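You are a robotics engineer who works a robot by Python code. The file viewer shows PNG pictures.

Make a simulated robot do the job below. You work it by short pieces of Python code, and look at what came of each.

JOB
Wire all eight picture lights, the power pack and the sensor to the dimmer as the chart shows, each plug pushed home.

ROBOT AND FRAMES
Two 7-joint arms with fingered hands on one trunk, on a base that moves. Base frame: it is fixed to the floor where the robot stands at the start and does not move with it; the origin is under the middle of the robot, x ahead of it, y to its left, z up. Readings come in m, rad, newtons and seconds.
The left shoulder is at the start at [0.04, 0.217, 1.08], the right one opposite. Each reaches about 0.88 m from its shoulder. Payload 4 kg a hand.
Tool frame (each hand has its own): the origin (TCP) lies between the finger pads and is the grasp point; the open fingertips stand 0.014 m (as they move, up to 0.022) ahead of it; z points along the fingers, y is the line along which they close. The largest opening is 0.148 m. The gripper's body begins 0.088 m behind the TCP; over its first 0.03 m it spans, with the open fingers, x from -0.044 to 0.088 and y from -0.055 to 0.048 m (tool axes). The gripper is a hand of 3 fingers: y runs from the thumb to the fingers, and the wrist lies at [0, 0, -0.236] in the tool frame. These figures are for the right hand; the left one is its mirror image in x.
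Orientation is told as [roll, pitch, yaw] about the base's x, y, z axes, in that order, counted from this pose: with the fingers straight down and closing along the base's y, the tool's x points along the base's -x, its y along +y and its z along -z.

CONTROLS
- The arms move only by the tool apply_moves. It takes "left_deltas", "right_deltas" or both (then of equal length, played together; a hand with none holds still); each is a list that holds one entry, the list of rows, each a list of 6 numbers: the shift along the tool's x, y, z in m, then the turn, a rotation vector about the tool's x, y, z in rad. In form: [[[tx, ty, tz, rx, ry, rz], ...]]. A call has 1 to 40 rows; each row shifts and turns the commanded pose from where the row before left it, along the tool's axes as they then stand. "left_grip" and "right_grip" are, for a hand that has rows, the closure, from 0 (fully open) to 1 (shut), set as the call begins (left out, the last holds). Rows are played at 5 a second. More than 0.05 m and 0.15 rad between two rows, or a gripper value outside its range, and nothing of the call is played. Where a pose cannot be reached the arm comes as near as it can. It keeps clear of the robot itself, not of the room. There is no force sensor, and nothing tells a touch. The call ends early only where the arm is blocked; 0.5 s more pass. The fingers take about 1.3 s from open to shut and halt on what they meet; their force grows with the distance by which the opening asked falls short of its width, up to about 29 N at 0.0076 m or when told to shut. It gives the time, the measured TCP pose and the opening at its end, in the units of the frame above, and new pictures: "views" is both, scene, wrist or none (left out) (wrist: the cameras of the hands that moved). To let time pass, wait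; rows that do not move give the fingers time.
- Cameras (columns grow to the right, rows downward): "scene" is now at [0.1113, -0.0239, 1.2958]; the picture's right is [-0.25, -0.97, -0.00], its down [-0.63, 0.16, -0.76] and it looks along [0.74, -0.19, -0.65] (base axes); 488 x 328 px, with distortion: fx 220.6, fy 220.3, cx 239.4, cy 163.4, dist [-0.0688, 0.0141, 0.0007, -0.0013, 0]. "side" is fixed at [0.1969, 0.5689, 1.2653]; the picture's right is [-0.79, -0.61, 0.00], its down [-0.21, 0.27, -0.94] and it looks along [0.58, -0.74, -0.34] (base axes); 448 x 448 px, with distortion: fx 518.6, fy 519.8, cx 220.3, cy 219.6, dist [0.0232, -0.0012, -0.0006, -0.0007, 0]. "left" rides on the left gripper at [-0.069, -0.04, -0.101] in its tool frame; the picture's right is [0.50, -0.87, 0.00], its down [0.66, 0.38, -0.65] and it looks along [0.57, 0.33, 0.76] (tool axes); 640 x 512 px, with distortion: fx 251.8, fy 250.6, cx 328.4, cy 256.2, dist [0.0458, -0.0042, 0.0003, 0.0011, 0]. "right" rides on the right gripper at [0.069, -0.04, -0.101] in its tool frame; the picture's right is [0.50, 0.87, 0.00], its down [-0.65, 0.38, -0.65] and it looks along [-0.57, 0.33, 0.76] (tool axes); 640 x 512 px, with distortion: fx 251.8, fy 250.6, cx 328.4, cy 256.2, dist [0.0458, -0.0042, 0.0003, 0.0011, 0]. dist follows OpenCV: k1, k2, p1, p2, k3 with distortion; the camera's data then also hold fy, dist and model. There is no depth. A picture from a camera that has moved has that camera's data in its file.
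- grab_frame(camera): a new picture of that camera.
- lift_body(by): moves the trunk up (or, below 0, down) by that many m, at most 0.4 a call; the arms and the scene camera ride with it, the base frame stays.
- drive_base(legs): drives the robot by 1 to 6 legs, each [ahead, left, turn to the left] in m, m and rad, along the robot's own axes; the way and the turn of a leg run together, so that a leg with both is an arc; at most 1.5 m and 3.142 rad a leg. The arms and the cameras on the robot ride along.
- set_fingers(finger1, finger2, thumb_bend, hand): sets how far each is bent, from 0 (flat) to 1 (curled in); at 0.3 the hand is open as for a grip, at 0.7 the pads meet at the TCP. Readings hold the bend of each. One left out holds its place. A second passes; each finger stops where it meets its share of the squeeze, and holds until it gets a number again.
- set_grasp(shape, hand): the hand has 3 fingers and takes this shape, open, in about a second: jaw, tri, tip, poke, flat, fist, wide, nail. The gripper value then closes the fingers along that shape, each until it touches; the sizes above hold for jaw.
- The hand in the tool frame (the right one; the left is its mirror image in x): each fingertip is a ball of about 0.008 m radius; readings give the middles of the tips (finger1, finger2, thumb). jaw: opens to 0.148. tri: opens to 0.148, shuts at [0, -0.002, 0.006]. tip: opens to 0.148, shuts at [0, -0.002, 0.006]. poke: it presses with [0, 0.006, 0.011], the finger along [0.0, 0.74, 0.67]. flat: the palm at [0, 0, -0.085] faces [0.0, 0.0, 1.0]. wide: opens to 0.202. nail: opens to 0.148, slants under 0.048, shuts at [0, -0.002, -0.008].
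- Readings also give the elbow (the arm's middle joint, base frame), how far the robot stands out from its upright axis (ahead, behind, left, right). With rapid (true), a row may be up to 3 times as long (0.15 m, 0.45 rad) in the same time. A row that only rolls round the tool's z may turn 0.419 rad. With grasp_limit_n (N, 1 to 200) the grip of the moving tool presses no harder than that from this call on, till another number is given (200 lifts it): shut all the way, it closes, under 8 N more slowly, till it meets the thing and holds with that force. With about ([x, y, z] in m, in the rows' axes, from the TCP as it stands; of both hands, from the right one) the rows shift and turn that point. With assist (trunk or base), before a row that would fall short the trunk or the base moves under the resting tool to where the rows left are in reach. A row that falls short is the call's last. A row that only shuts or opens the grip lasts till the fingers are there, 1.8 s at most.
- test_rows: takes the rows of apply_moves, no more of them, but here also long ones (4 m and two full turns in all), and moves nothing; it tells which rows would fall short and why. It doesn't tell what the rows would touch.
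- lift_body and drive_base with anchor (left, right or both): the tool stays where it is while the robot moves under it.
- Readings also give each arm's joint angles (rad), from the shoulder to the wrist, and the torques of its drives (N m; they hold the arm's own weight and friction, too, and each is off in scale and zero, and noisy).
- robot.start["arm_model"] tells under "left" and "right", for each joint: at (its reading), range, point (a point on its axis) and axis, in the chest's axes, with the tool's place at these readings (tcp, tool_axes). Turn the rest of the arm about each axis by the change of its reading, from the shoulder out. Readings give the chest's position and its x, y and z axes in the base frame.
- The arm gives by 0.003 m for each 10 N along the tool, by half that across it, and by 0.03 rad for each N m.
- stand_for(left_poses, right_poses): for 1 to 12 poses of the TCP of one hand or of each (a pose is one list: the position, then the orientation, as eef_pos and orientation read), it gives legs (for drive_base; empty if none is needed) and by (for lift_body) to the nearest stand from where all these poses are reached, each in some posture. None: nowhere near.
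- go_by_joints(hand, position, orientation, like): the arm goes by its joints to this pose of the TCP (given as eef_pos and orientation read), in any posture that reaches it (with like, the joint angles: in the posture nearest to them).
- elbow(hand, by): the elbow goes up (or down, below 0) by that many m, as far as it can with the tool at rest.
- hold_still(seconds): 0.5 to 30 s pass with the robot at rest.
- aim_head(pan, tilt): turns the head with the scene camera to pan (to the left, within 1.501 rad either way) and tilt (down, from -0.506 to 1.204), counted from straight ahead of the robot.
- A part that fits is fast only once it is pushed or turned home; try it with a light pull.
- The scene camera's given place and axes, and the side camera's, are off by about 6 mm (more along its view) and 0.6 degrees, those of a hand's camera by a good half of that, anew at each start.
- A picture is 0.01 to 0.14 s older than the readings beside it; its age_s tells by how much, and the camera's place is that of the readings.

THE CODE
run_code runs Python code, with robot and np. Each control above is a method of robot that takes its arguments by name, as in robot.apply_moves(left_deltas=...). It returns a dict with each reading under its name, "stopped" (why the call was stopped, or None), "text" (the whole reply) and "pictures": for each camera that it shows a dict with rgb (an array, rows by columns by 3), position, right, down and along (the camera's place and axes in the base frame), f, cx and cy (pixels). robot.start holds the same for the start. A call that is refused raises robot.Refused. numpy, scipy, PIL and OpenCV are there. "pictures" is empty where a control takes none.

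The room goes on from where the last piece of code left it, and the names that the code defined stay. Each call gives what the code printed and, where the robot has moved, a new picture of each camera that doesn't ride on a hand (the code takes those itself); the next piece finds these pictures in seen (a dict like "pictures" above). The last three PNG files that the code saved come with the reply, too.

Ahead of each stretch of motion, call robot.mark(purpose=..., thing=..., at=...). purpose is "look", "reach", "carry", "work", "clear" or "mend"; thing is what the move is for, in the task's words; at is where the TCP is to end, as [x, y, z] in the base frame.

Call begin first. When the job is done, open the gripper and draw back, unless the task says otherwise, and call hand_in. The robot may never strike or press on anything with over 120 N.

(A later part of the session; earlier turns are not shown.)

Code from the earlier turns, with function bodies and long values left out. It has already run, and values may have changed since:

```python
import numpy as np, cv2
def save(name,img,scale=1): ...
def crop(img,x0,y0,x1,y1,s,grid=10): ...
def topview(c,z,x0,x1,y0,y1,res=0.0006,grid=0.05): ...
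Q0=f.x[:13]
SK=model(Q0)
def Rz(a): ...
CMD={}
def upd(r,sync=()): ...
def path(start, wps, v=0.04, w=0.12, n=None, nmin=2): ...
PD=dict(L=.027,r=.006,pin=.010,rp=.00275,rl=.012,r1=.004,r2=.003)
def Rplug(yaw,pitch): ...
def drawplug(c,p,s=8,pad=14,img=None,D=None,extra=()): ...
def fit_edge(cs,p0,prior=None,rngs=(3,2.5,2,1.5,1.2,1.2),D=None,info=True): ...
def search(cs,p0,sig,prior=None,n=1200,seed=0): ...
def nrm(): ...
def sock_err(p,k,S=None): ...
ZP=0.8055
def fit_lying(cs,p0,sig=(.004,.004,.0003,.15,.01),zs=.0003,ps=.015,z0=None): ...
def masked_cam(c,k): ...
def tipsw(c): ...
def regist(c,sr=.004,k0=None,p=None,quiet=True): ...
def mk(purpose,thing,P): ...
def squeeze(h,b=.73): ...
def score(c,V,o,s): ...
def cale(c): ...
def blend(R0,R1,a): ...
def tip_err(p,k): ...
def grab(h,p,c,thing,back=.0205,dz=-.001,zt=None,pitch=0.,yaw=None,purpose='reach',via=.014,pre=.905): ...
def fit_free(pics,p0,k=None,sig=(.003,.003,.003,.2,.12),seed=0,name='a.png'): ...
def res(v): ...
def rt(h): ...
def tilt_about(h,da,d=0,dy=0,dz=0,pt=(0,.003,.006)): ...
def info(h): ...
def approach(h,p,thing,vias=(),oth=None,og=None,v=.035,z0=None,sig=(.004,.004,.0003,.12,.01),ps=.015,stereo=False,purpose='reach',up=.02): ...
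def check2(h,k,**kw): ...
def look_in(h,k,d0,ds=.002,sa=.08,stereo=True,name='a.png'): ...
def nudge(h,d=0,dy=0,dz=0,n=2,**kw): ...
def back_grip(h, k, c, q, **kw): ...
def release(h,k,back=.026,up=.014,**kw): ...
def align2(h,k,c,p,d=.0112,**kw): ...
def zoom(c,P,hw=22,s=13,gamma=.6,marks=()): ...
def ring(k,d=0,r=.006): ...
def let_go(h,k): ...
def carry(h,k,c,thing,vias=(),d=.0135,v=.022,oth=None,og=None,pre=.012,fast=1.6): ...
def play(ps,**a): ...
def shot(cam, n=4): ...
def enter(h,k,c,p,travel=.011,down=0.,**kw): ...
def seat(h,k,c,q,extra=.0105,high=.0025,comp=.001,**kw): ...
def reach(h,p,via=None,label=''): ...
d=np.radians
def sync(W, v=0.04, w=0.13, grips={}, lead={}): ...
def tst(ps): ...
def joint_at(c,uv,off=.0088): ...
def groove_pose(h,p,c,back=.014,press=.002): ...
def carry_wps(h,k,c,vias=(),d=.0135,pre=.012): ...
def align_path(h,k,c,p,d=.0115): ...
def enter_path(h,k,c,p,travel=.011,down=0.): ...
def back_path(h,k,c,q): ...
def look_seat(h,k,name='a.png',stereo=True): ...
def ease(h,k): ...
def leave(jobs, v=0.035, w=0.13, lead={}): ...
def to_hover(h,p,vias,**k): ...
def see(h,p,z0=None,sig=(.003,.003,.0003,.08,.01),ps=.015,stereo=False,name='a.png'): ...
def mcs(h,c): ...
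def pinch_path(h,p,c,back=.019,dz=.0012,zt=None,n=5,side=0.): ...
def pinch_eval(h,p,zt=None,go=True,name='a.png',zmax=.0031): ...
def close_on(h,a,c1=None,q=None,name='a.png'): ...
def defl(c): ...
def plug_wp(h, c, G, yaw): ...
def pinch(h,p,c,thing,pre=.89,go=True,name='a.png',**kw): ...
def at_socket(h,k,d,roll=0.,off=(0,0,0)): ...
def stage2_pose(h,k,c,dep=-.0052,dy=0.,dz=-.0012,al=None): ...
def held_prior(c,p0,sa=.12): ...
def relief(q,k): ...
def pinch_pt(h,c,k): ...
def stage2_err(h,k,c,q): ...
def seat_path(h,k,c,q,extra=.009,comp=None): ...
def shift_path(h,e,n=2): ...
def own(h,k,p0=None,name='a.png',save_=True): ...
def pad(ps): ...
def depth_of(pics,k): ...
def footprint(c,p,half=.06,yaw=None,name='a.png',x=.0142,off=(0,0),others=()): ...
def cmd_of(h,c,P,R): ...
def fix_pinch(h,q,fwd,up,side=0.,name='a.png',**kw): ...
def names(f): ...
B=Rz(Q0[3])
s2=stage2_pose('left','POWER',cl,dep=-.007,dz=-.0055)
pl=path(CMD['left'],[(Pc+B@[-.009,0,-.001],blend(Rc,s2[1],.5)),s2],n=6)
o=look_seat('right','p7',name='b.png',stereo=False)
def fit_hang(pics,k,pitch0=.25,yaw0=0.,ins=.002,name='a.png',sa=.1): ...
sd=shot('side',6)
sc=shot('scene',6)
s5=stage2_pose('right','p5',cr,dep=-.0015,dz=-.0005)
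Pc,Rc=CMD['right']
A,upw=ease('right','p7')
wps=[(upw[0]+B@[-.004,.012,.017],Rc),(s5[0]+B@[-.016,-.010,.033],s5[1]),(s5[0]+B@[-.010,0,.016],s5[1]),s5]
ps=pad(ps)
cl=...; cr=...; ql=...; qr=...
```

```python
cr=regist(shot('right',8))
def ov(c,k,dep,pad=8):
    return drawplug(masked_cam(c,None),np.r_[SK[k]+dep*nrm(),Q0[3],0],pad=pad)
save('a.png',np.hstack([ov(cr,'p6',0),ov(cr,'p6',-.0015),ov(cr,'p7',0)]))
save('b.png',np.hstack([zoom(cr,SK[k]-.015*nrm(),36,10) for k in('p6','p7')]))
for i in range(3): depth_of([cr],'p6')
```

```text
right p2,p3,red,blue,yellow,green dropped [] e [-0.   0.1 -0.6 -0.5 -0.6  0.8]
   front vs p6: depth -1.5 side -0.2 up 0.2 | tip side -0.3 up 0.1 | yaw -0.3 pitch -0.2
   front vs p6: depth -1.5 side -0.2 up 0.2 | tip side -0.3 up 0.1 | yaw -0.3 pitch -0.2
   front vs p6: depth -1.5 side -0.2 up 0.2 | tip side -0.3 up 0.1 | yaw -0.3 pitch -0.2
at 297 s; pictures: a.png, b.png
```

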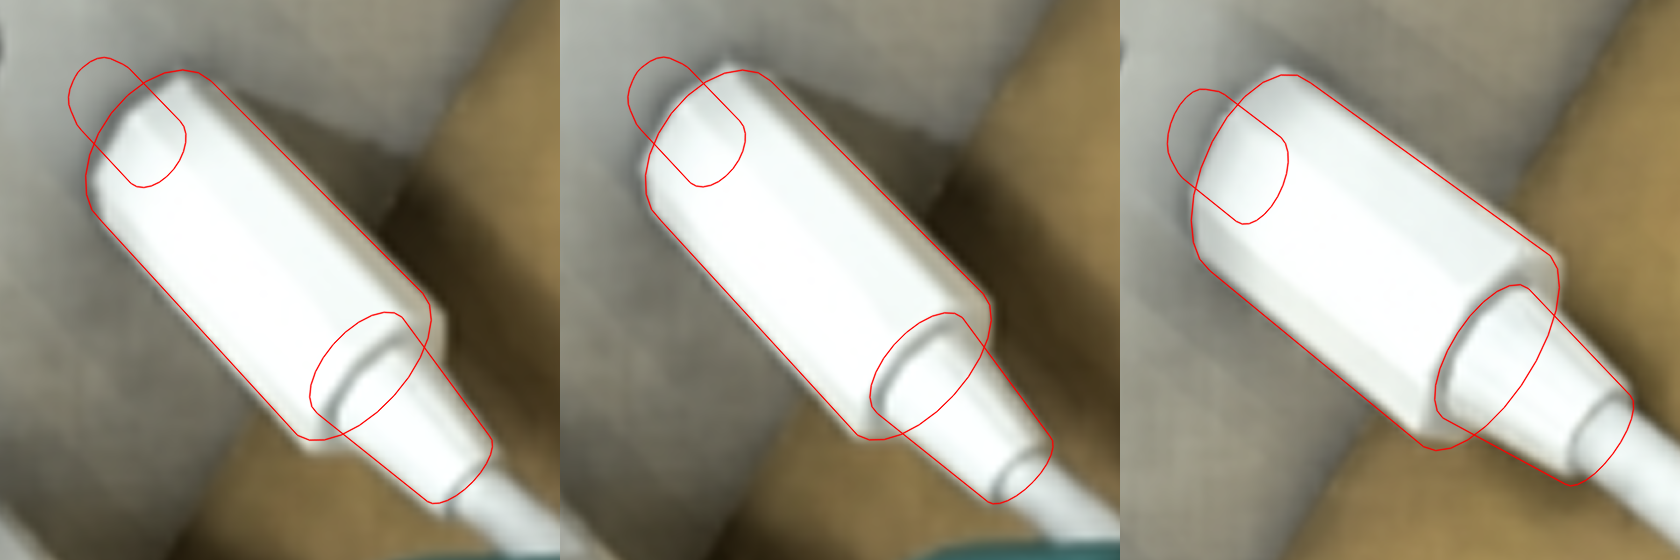

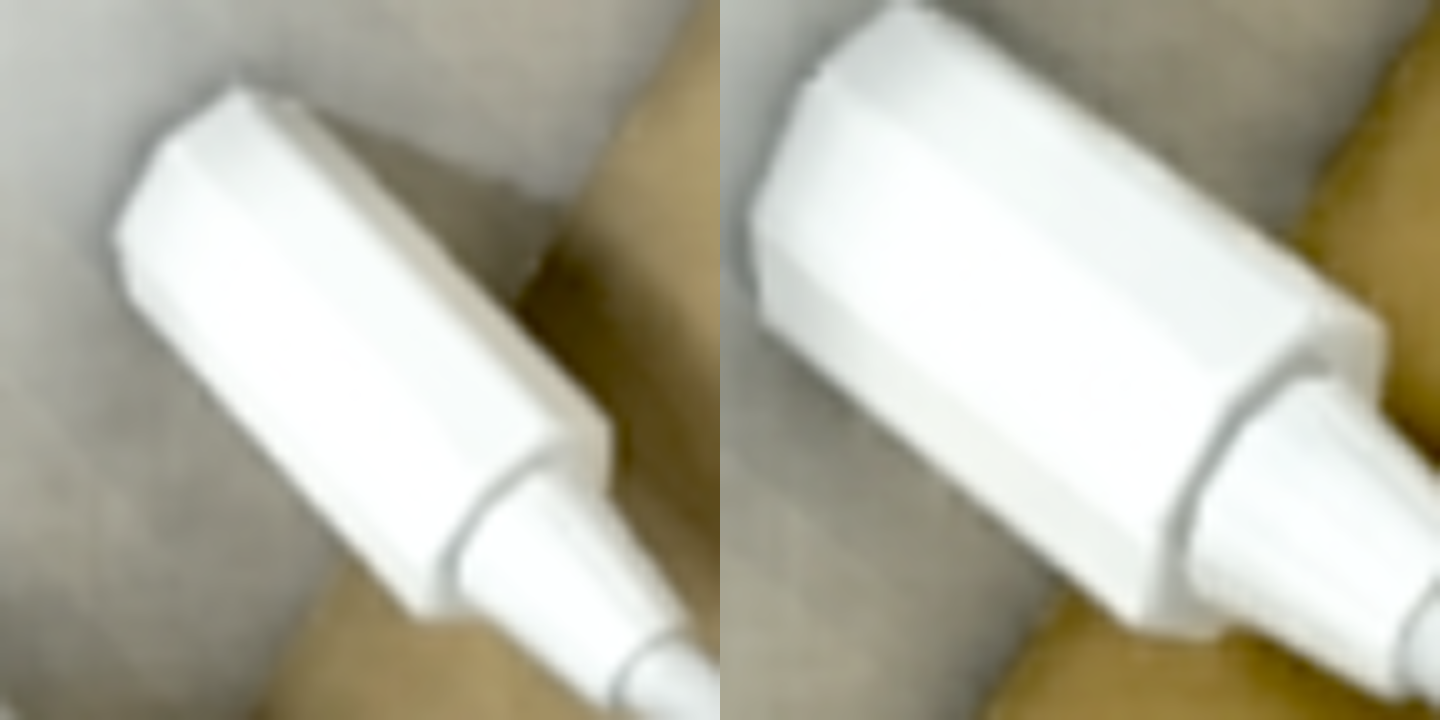

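```python
mk('work','port 5 plug and power pack plug',CMD['right'][0])
squeeze('right'); squeeze('left')
cl=regist(shot('left',4)); ql=fit_hang([cl],'POWER',pitch0=.33,name='a.png'); stage2_err('left','POWER',cl,ql); print(np.round((tipsw(cl)-SK['POWER'])@B*1e3,1),rt('left'))
cr,qr,osr=look_in('right','p5',-.001,sa=.05,stereo=False,name='b.png'); print(rt('right'))
save('c.png',zoom(cl,SK['POWER']-.02*nrm(),40,10,marks=[ring('POWER',0,.0036)]))
```

```text
tips [[8.4, 2.4, 4.2], [-8.0, 1.9, 3.7], [0.2, -18.7, 6.6]]
   tips [[-10.2, 2.3, 6.0], [6.0, 2.5, 3.3], [0.2, -28.4, 5.9]]
   left green dropped [] e [ 0.  -0.4  0.2  0.6 -0.2 -0.6]
   edges [83] sd mm [0.44 0.26 0.36] deg [1.4 2. ]
   front vs POWER: depth -5.6 side 0.3 up -3.1 | tip side 0.3 up 0.6 | yaw 0.1 pitch 22.9
  relief [-36.    0.3 -15.9] hand should move [ 2.6  0.4 -0.1]
[[-38.5   9.2 -13.5]
 [-40.6  -7.  -12. ]
 [-18.6  -1.2   9.8]] r [10.   6.4] t [3.1 0.8] z [6.  3.3]
   right p2,p3,red,blue,yellow,green dropped [] e [-0.   0.1 -0.6 -0.7 -0.5  0.7]
   edges [47] sd mm [0.61 0.26 0.43] deg [1.4 2.2]
   front vs p5: depth -0.5 side -0.3 up -0.1 | tip side -0.1 up -0.1 | yaw 1.3 pitch 0.2
  defl 0.2 ahead 37.3 side 0.4 up 0.5 | alpha 50.0 yaw-in-hand -0.9 F 1.0 thumb gap 13.9
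r [8.9 9.3] t [0.5 0.4] z [5.1 4.5]
at 299 s; pictures: scene, side, a.png, b.png, c.png
```

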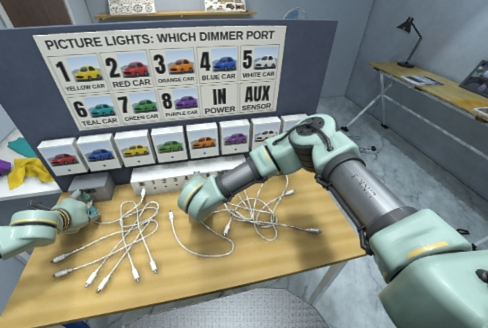

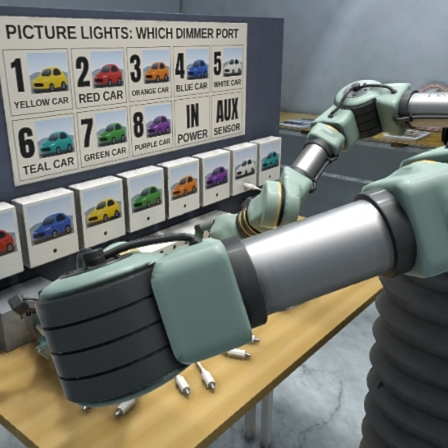

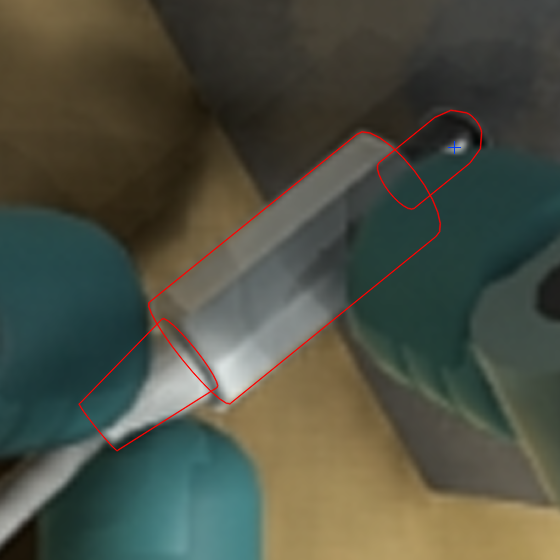

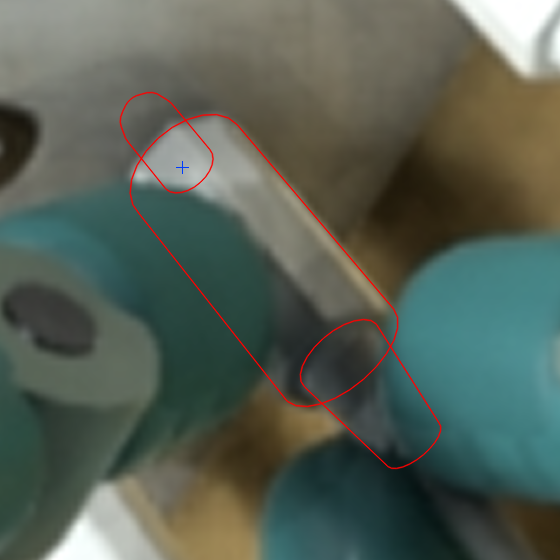

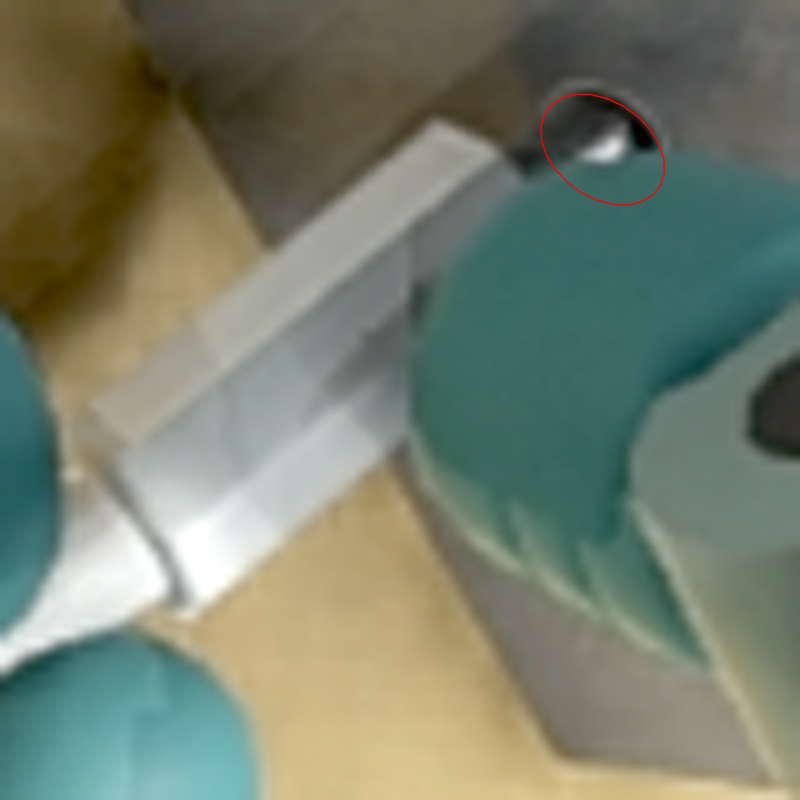

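```python
Pc,Rc=CMD['left']
pl=[(Pc+B@[x,-.0005*a,z],Rc) for a,x,z in ((.2,0,.0015),(.4,-.0002,.0045),(.6,-.0002,.008),(.8,0,.0115),(1,.0007,.014),(1,.0015,.015))]
ps=seat_path('right','p5',cr,qr,extra=.007); print([np.round((p[0]-CMD['right'][0])@B*1e3,1) for p in ps])
play(pad({'left':pl,'right':ps}))
cl=regist(shot('left',4)); ql=fit_hang([cl],'POWER',pitch0=.1,ins=.0035,sa=.2,name='a.png'); stage2_err('left','POWER',cl,ql); print(np.round((tipsw(cl)-SK['POWER'])@B*1e3,1),rt('left'))
o=look_seat('right','p5',name='b.png',stereo=False)
save('c.png',zoom(cl,SK['POWER']-.02*nrm(),40,10,marks=[ring('POWER',0,.0036)]))
```

```text
[array([3.3, 0.7, 0.7]), array([5.4, 1.2, 1.2]), array([6.5, 1.2, 1.3]), array([8.3, 1.2, 1.6]), array([10. ,  1.2,  1.8]), array([11.6,  1.2,  2. ]), array([12.5,  1.2,  2.2])]
  left t=300.8 m-c [-1.9  1.9 -0.2] q [ 1.23  1.01 -1.62  1.8   0.7  -0.96 -1.61]
  right t=300.8 m-c [-9.4 -1.2 -3.8] q [ 1.54  0.17 -2.09  1.66  0.96 -1.45 -0.76]
   left p1,p2,blue,yellow dropped [] e [ 0.3 -0.9  0.5  1.2  1.3 -0.5]
   edges [87] sd mm [0.47 0.25 0.37] deg [1.5 2.4]
   front vs POWER: depth -5.5 side 0.4 up -0.4 | tip side -0.1 up -0.2 | yaw -3.3 pitch 0.9
  relief [-38.4   2.3  -0.9] hand should move [-0.2  2.6  0.2]
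[[-37.1  10.7   0.5]
 [-40.4  -4.7   3. ]
 [-18.2  -1.4  24.7]] r [11.5  4.3] t [ 4.  -0.4] z [7.2 3. ]
   right p2,p3,red,blue,yellow,green dropped [] e [ 0.5 -1.1  0.1 -1.7  0.8  0.5]
   edges [34] sd mm [1.75 0.29 0.45] deg [2.3 3.2]
   front vs p5: depth 0.1 side -0.1 up 0.0 | tip side -0.1 up -0.5 | yaw -0.1 pitch -3.3
  defl 4.9 ahead 31.9 side 0.7 up 1.8 | alpha 52.9 yaw-in-hand 0.5 F 16.1 thumb gap 8.0
   r [8.9 6.4] t [2.4 3.3] z [3.9 2.2] pinch [-31.8   0.7   0. ]
at 301 s; pictures: scene, side, a.png, b.png, c.png
```

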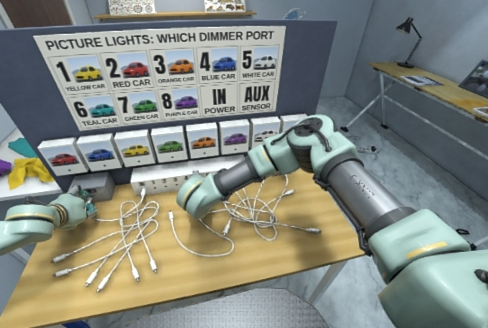

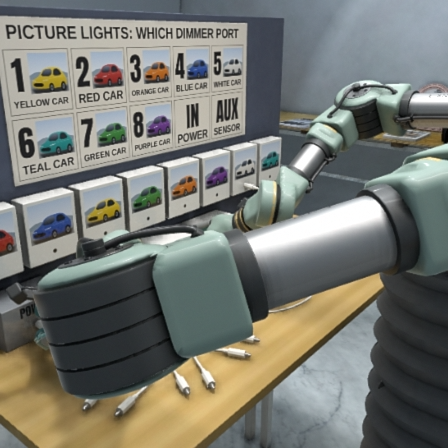

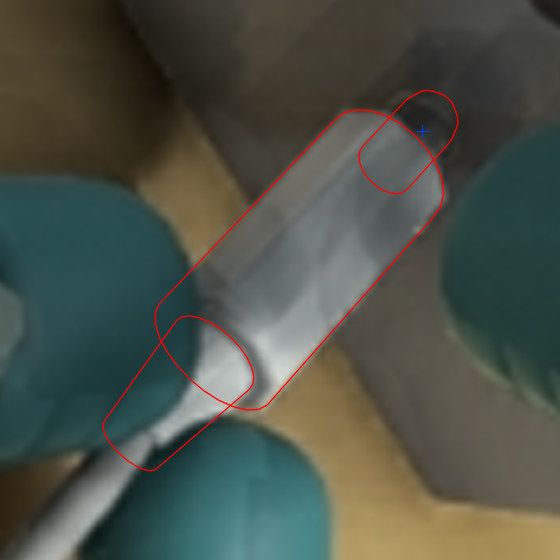

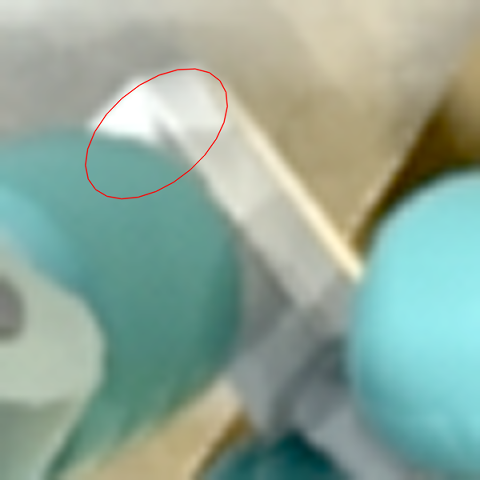

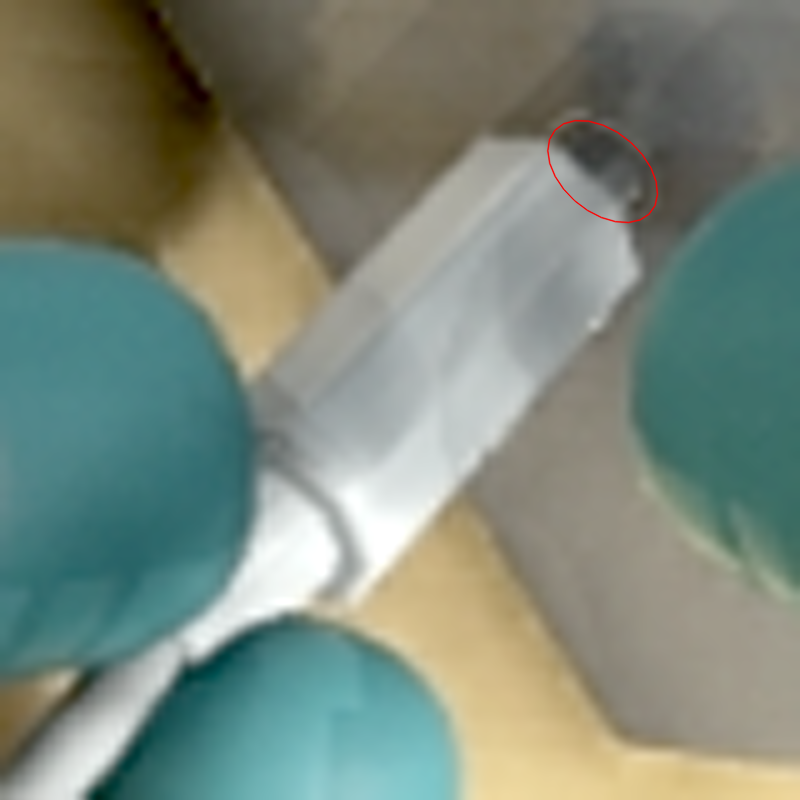

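```python
cr=o[0]
s6=stage2_pose('right','p6',cr,dep=-.0015,dz=.001); s6=(s6[0]+B@[.002,0,0],s6[1])
Pc,Rc=CMD['right']; A,upw=ease('right','p5')
wps=[(upw[0]+B@[.002,-.010,.009],Rc),(s6[0]+B@[-.010,.004,.019],s6[1]),(s6[0]+B@[-.005,0,.009],s6[1]),s6]
ps=leave({'right':('p5',wps)},v=.02)
pl=seat_path('left','POWER',cl,ql); print([np.round((p[0]-CMD['left'][0])@B*1e3,1) for p in pl])
print([np.round((p[0]-SK['p5'])@B*1e3,1) for p in ps['right']])
```

```text
[array([1.7, 0.2, 0.3]), array([2.8, 0.3, 0.5]), array([4.9, 0.3, 0.6]), array([8.3, 0.3, 0.7]), array([11.8,  0.3,  0.7]), array([14.9,  0.3,  0.8]), array([16.7,  0.3,  0.8])]
[array([-32.1,   2.6,   8. ]), array([-36.2,   2.6,   8. ]), array([-45.3,   2.6,  13.2]), array([-53.2,   2.5,  23.7]), array([-50.2, -11.9,  31.7]), array([-45. , -28.7,  27.3]), array([-38.4, -33.5,  14.7]), array([-34.5, -33.5,   7.8])]
at 301 s; pictures: none, as the robot has not moved
```

```python
pl=[(P+B@[0,-.0022*min(1,(i+1)/3),0],R) for i,(P,R) in enumerate(pl)]
ps['left']=pl; ps=pad(ps)
mk('work','power pack plug and port 6 plug',pl[-1][0])
upd(robot.set_fingers(thumb_bend=.655,hand='left'))
play(ps,right_grip=.875)
o=look_seat('left','POWER',name='a.png',stereo=False); cl=o[0]
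cr,qr,osr=look_in('right','p6',-.0015,sa=.05,stereo=False,name='b.png'); stage2_err('right','p6',cr,qr)
save('c.png',np.hstack([depth_of([cr],k) for k in('p4','p5','p7','p8')]),.7)
```

```text
right t=303.8 m-c [-1.3 -2.1  1.1] q [ 1.55  0.27 -2.1   1.75  0.91 -1.46 -0.75]
  left t=303.8 m-c [-7.5  1.4 -1.6] q [ 1.24  0.98 -1.62  1.75  0.72 -0.94 -1.65]
   left blue,yellow,green dropped [] e [ 0.3 -0.6 -1.3  1.4 -1.   1. ]
   edges [50] sd mm [0.59 0.27 0.45] deg [2.  2.9]
   front vs POWER: depth 1.1 side 0.4 up -0.2 | tip side 0.3 up -0.6 | yaw -0.7 pitch -2.3
  defl 0.8 ahead 29.3 side -2.1 up 1.1 | alpha 51.4 yaw-in-hand 0.8 F 13.3 thumb gap 6.1
   r [11.1  6.6] t [0.  0.9] z [7.3 4.1] pinch [-28.3  -1.3  -0.1]
   right p3,red,blue,yellow,green,orange dropped [] e [ 0.4 -0.3 -0.4  0.3  1.1  1.3]
   edges [75] sd mm [0.44 0.23 0.42] deg [1.  1.8]
   front vs p6: depth -1.2 side -0.5 up -0.1 | tip side 0.1 up -0.2 | yaw 3.4 pitch -0.2
  defl 0.3 ahead 36.4 side 4.3 up 3.4 | alpha 50.4 yaw-in-hand -3.1 F -2.7 thumb gap 14.2
  relief [-34.2  -2.5  -0. ] hand should move [-0.2 -3.3  0.2]
   front vs p4: depth -0.5 side 0.0 up 0.1 | tip side -0.1 up -0.1 | yaw -0.4 pitch -0.6
   front vs p5: depth -0.3 side 0.0 up 0.0 | tip side 0.0 up 0.0 | yaw -0.1 pitch -0.2
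   front vs p7: depth -0.0 side -0.2 up 0.1 | tip side -0.1 up 0.0 | yaw 0.5 pitch -0.4
   front vs p8: depth -0.7 side -0.6 up 0.3 | tip side -0.0 up 0.1 | yaw 3.5 pitch -1.1
at 304 s; pictures: scene, side, a.png, b.png, c.png
```

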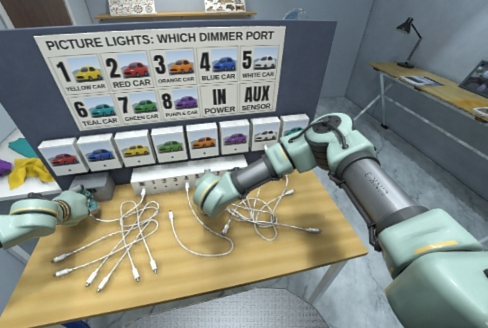

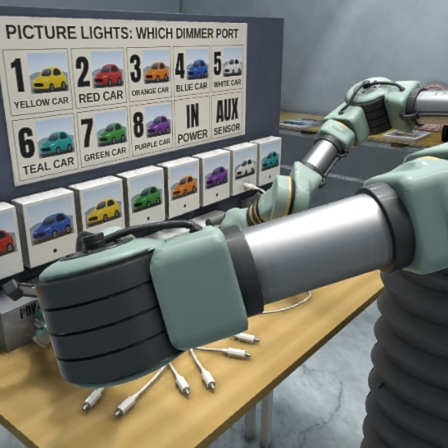

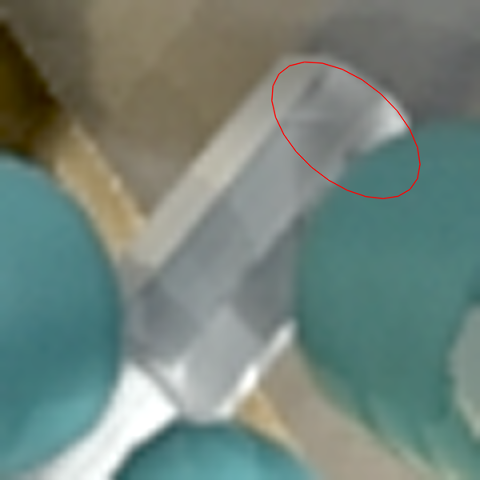

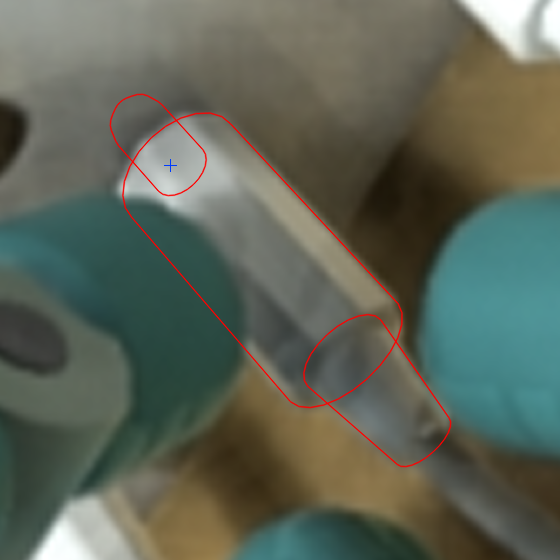

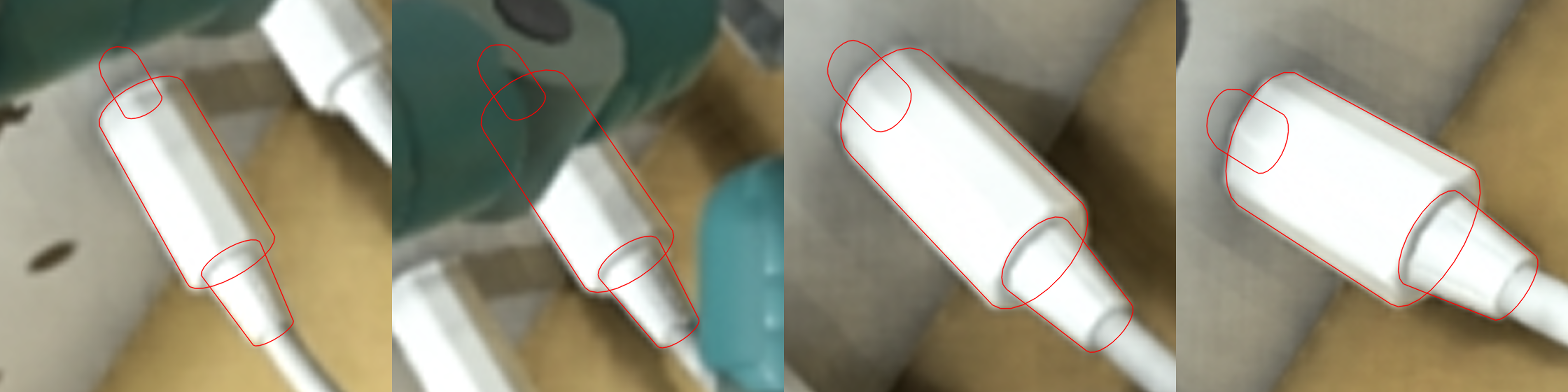

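```python
sc=shot('scene',8); sd=shot('side',8)
save('a.png',topview(cale(sc),ZP,.5,.93,-.2,.33,res=.0005))
save('b.png',topview(cale(sd),ZP,.5,.93,-.2,.33,res=.0005))
save('c.png',topview(cale(regist(shot('left',4))),ZP,.5,.93,-.2,.33,res=.0005))
```

```text
left blue,yellow,green dropped [] e [ 0.3 -0.6 -1.3  1.4 -1.   1. ]
at 304 s; pictures: a.png, b.png, c.png
```

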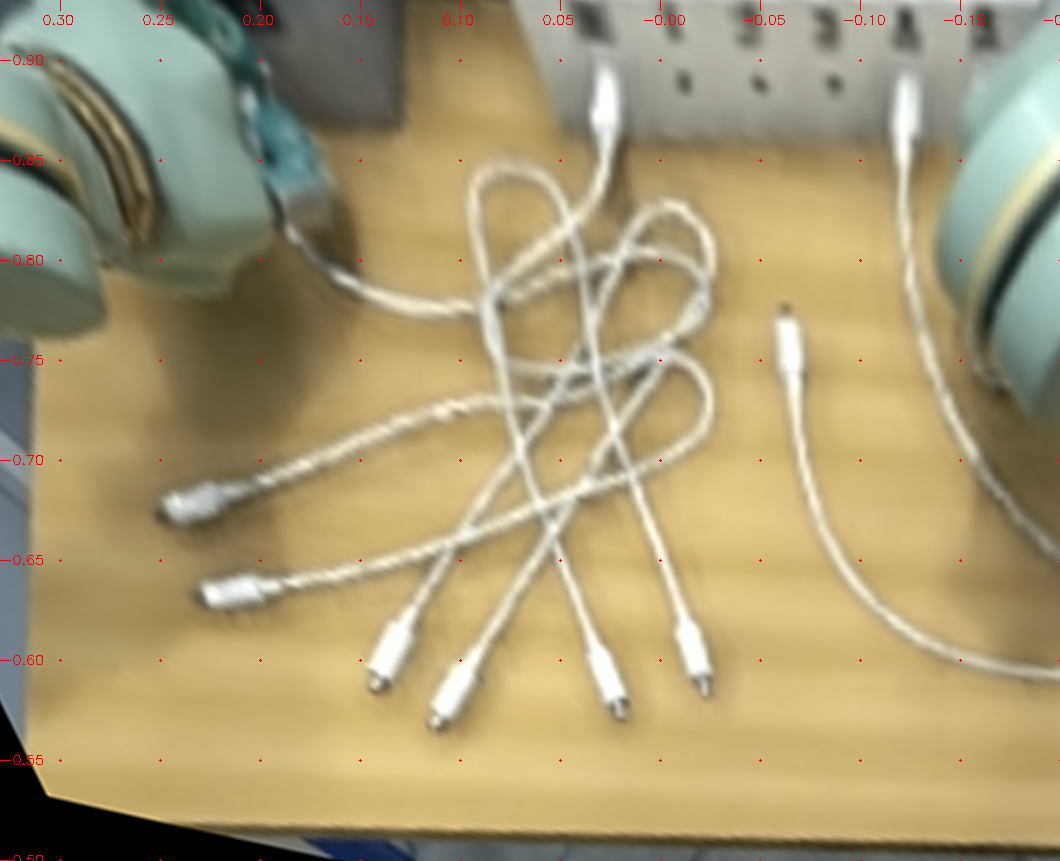

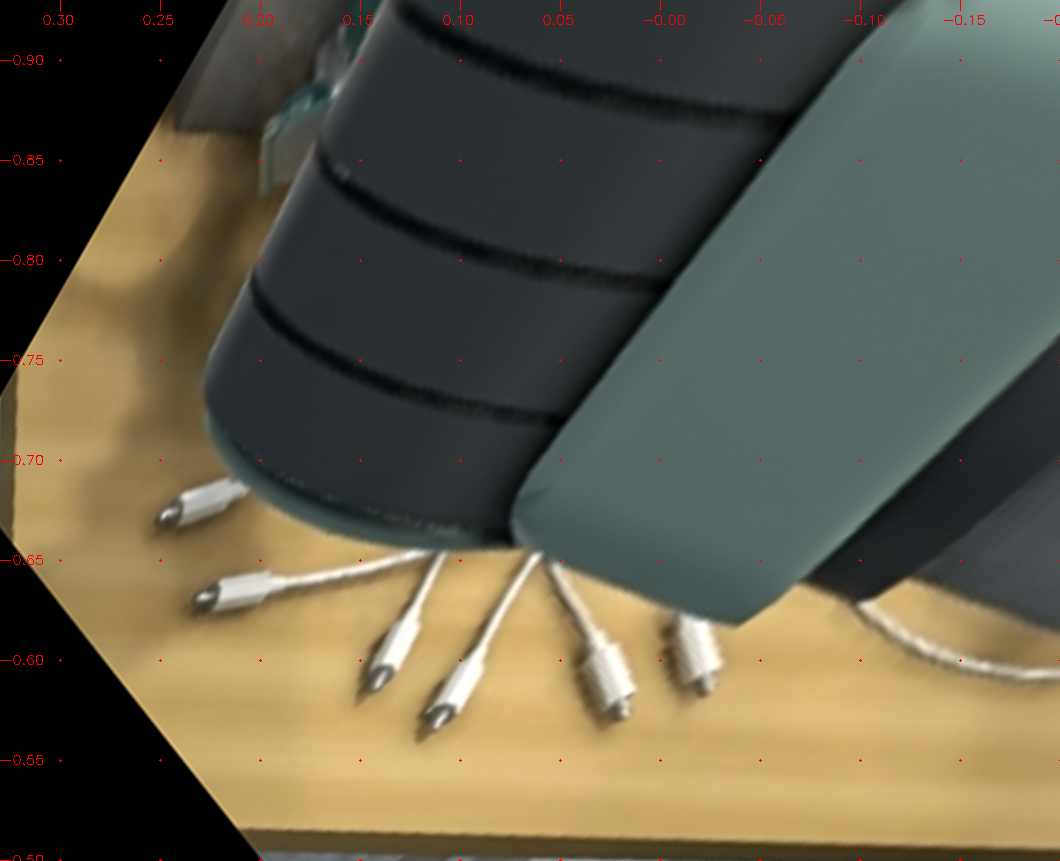

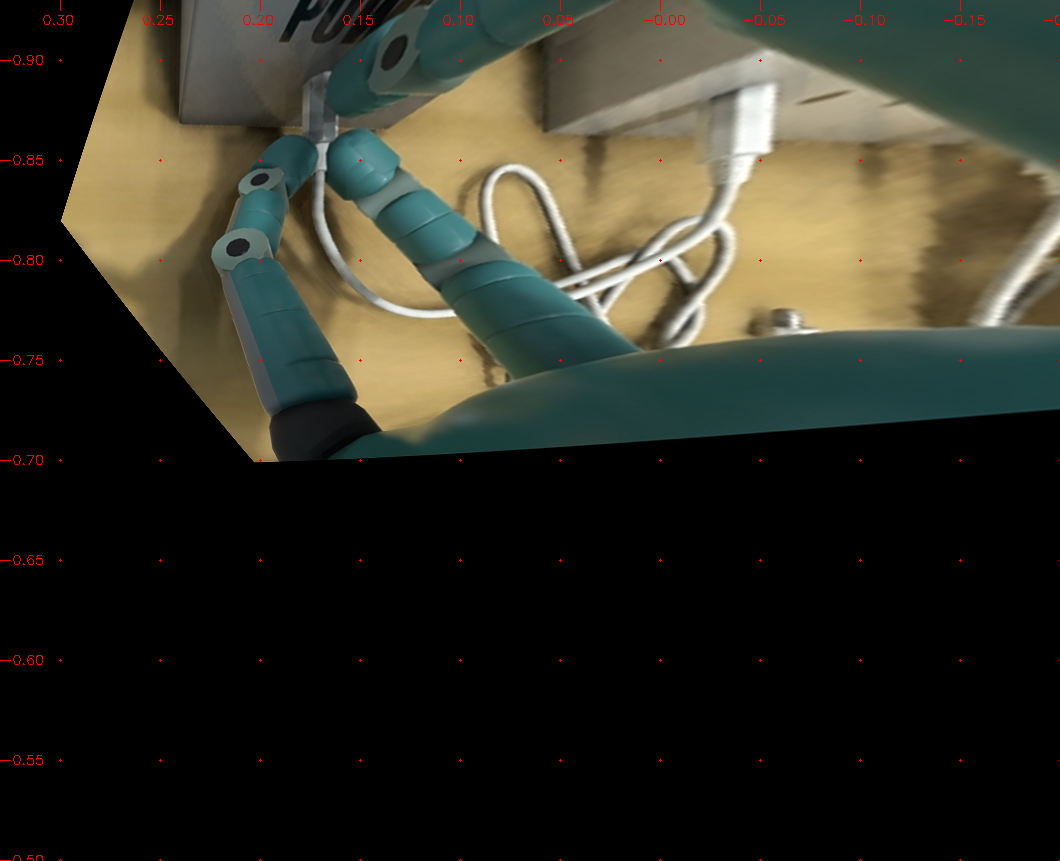

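```python
sc=shot('scene',16)
def enh(im,g=1.6,sh=1.5):
    f=im.astype(np.float32); b=cv2.GaussianBlur(f,(0,0),9); f=f+sh*(f-b); f=np.clip(f/255,0,1)**g; return (f*255).astype(np.uint8)
im=topview(cale(sc),ZP,.62,.86,-.06,.16,res=.00022,grid=1)
save('a.png',np.hstack([im,enh(np.repeat(im[...,2:3],3,2),1.3,1.2)]),.8)
cL=shot('left',8); save('b.png',crop(cL['rgb'],230,270,480,470,5,grid=1000))
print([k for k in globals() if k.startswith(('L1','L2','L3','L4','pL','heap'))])
import glob; print(glob.glob('*.png'))
```

```text
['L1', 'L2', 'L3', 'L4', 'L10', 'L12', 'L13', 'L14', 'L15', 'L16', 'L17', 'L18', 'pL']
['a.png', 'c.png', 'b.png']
at 304 s; pictures: a.png, b.png
```

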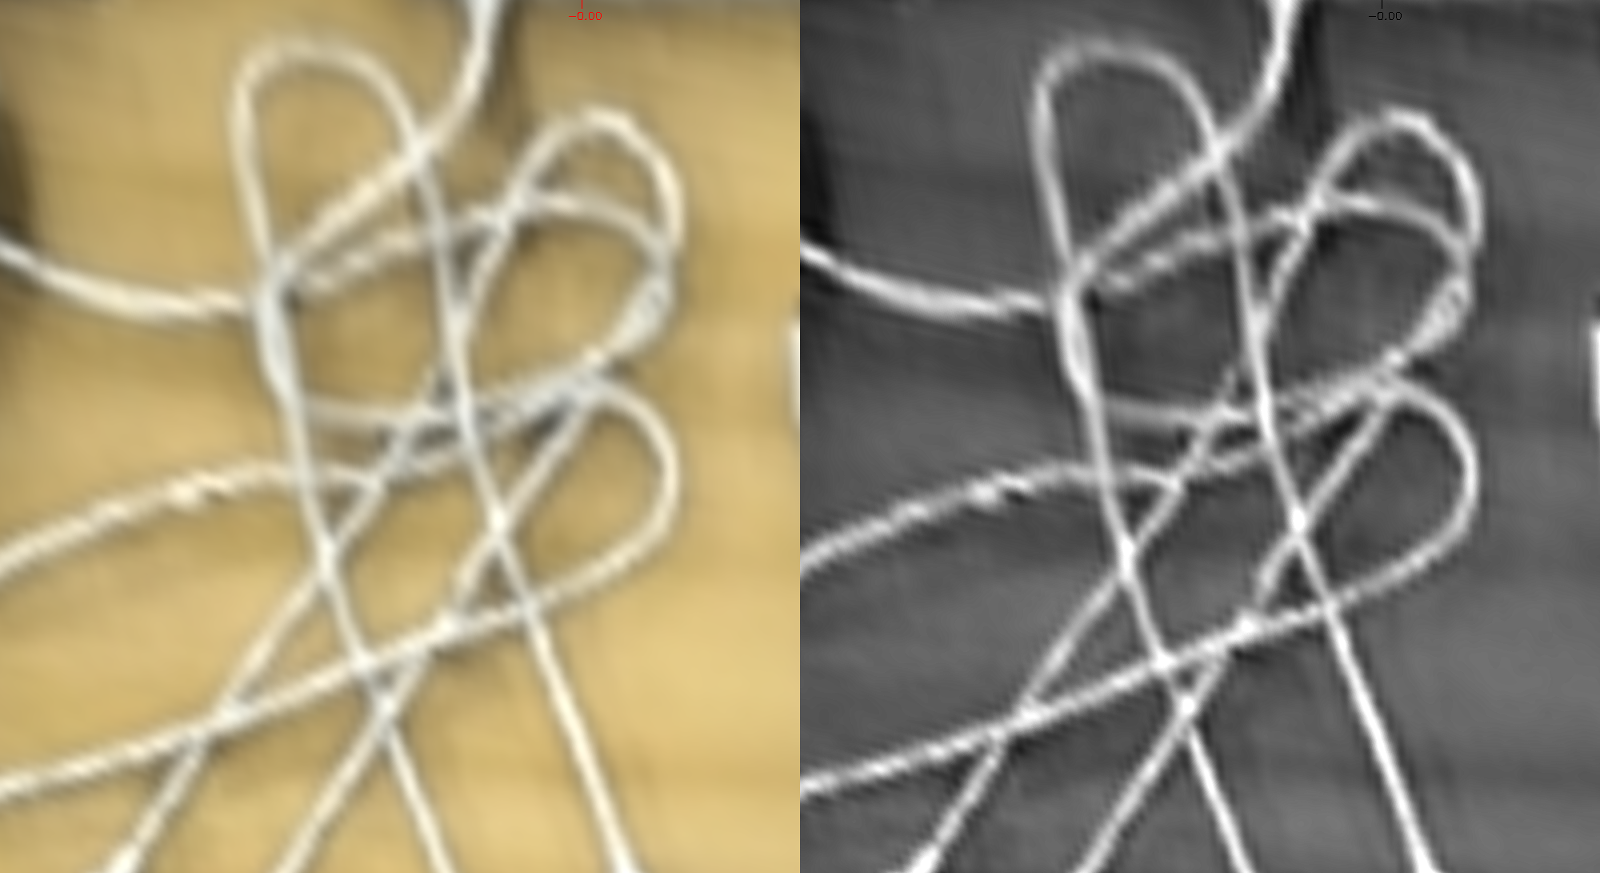

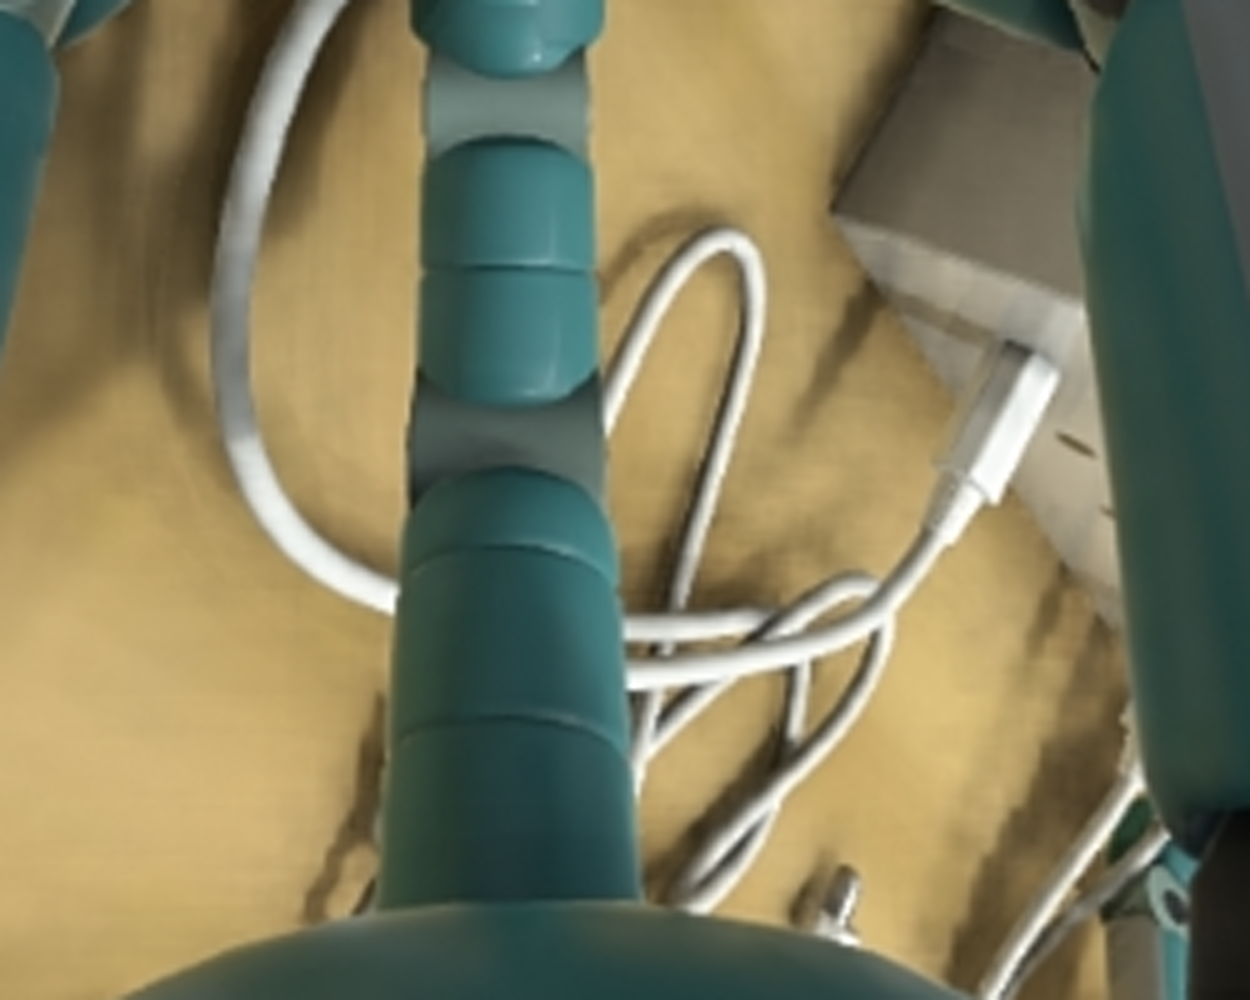

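```python
cL=regist(cL); im=depth_of([cL],'IN')
sd=shot('side',12)
pa,csa=fit_lying([sd,sc],np.array([.673,.245,ZP,d(105),0]))
pb,csb=fit_lying([sd,sc],np.array([.632,.225,ZP,d(97),0]))
save('a.png',np.hstack([im,zoom(cL,SK['IN']-.01*nrm(),20,14)]))
save('b.png',np.hstack([drawplug(x,pa,pad=10) for x in csa]+[drawplug(x,pb,pad=10) for x in csb]),.7)
save('c.png',footprint(sc,pa,half=.07,name=None,others=[pb]))
```

```text
left blue,yellow,green dropped [] e [ 0.3 -0.6 -1.3  1.4 -1.   1. ]
   front vs IN: depth -0.3 side 0.1 up -0.2 | tip side 0.0 up -0.0 | yaw -0.4 pitch 0.9
   edges [58, 48] sd mm [0.5  0.48 0.34] deg [1.1 0.8]
front [0.6747 0.24   0.8057] yaw 111.0 pitch 0.3
   edges [65, 56] sd mm [0.38 0.43 0.31] deg [1.1 0.8]
front [0.6314 0.2242 0.8055] yaw 102.7 pitch 0.2
at 304 s; pictures: a.png, b.png, c.png
```

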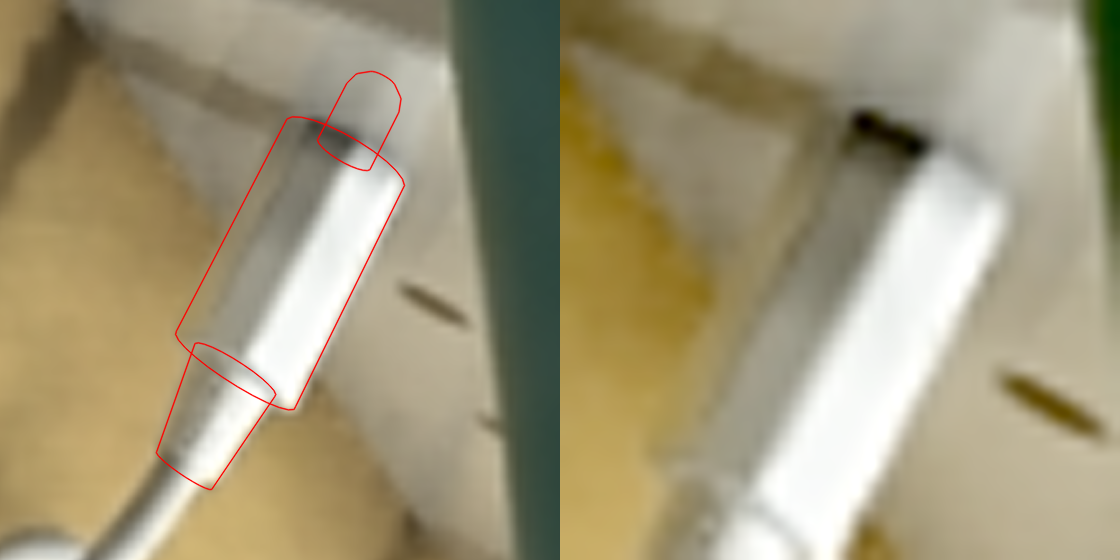

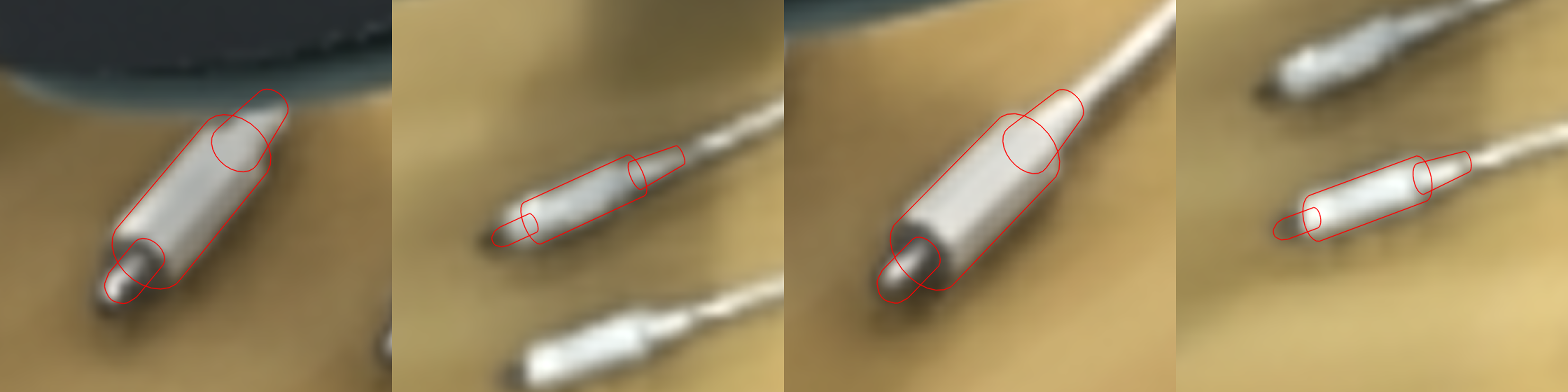

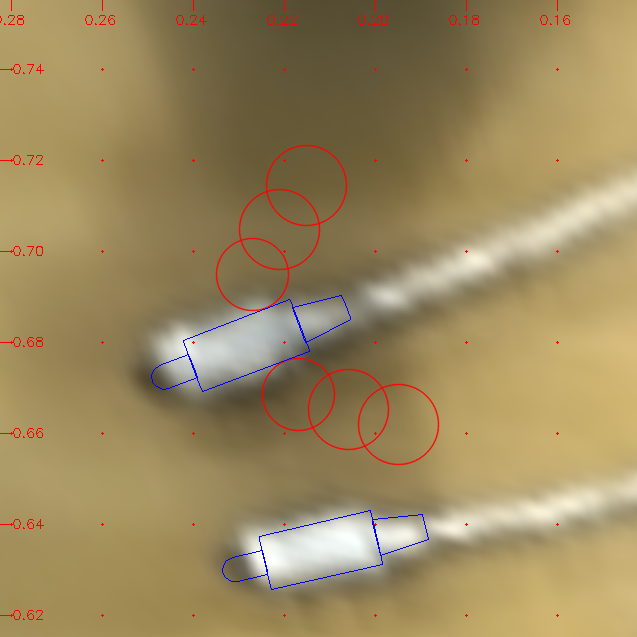

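```python
wl=to_hover('left',pa,[((.775,.19,.875),.3),((.715,.185,.865),.75)])
ps=leave({'left':('POWER',wl)},v=.035,w=.12); ps['right']=shift_path('right',[0,-.0025,0],n=2); ps=pad(ps)
if tst(ps):
    mk('reach','cable plug for port 2',wl[-1][0]); play(ps,left_grip=.86)
    cl,pa=see('left',pa)
    cr0=regist(shot('right',8)); cr,qr,osr=look_in('right','p6',-.0015,sa=.05,stereo=False,name='b.png'); stage2_err('right','p6',cr,qr)
    save('c.png',depth_of([cr0],'IN'))
```

```text
21 rows: every row is in reach
left fingertips at the last pose, as now bent (base frame): [[0.677, 0.203, 0.826], [0.692, 0.209, 0.831], [0.681, 0.22, 0.845]]
right fingertips at the last pose, as now bent (base frame): [[0.824, -0.214, 0.827], [0.824, -0.185, 0.826], [0.841, -0.2, 0.846]]
  left t=309.2 m-c [-0.5 -0.3  0.3] q [ 1.55  0.44 -2.14  1.39  2.32 -2.35  0.63]
  right t=309.2 m-c [-1.2 -2.2 -0.6] q [ 1.53  0.27 -2.1   1.75  0.89 -1.47 -0.74]
   left  dropped [] e [0. 0. 0. 0. 0. 0.]
   edges [98] sd mm [0.1  0.34 0.32] deg [0.5 0.7]
front [0.6747 0.242  0.8055] yaw 108.7 pitch 0.2
   right p3,red,blue,yellow,green,orange dropped [] e [-1.  -0.7  0.4 -0.2  0.1  1.2]
   right p3,red,blue,yellow,green,orange dropped [] e [-1.  -0.7  0.4 -0.2  0.   1.1]
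   edges [90] sd mm [0.45 0.24 0.4 ] deg [1.2 1.9]
   front vs p6: depth -1.0 side -0.5 up -0.0 | tip side -0.0 up 0.2 | yaw 2.8 pitch 1.4
  defl -0.5 ahead 35.8 side 0.0 up 3.1 | alpha 48.9 yaw-in-hand -2.6 F -2.1 thumb gap 13.0
  relief [-34.   -2.1  -0.8] hand should move [-1.2  0.4  0.8]
   front vs IN: depth -0.0 side 0.0 up 0.0 | tip side 0.0 up -0.0 | yaw 0.0 pitch -0.0
at 309 s; pictures: scene, side, a.png, b.png, c.png
```

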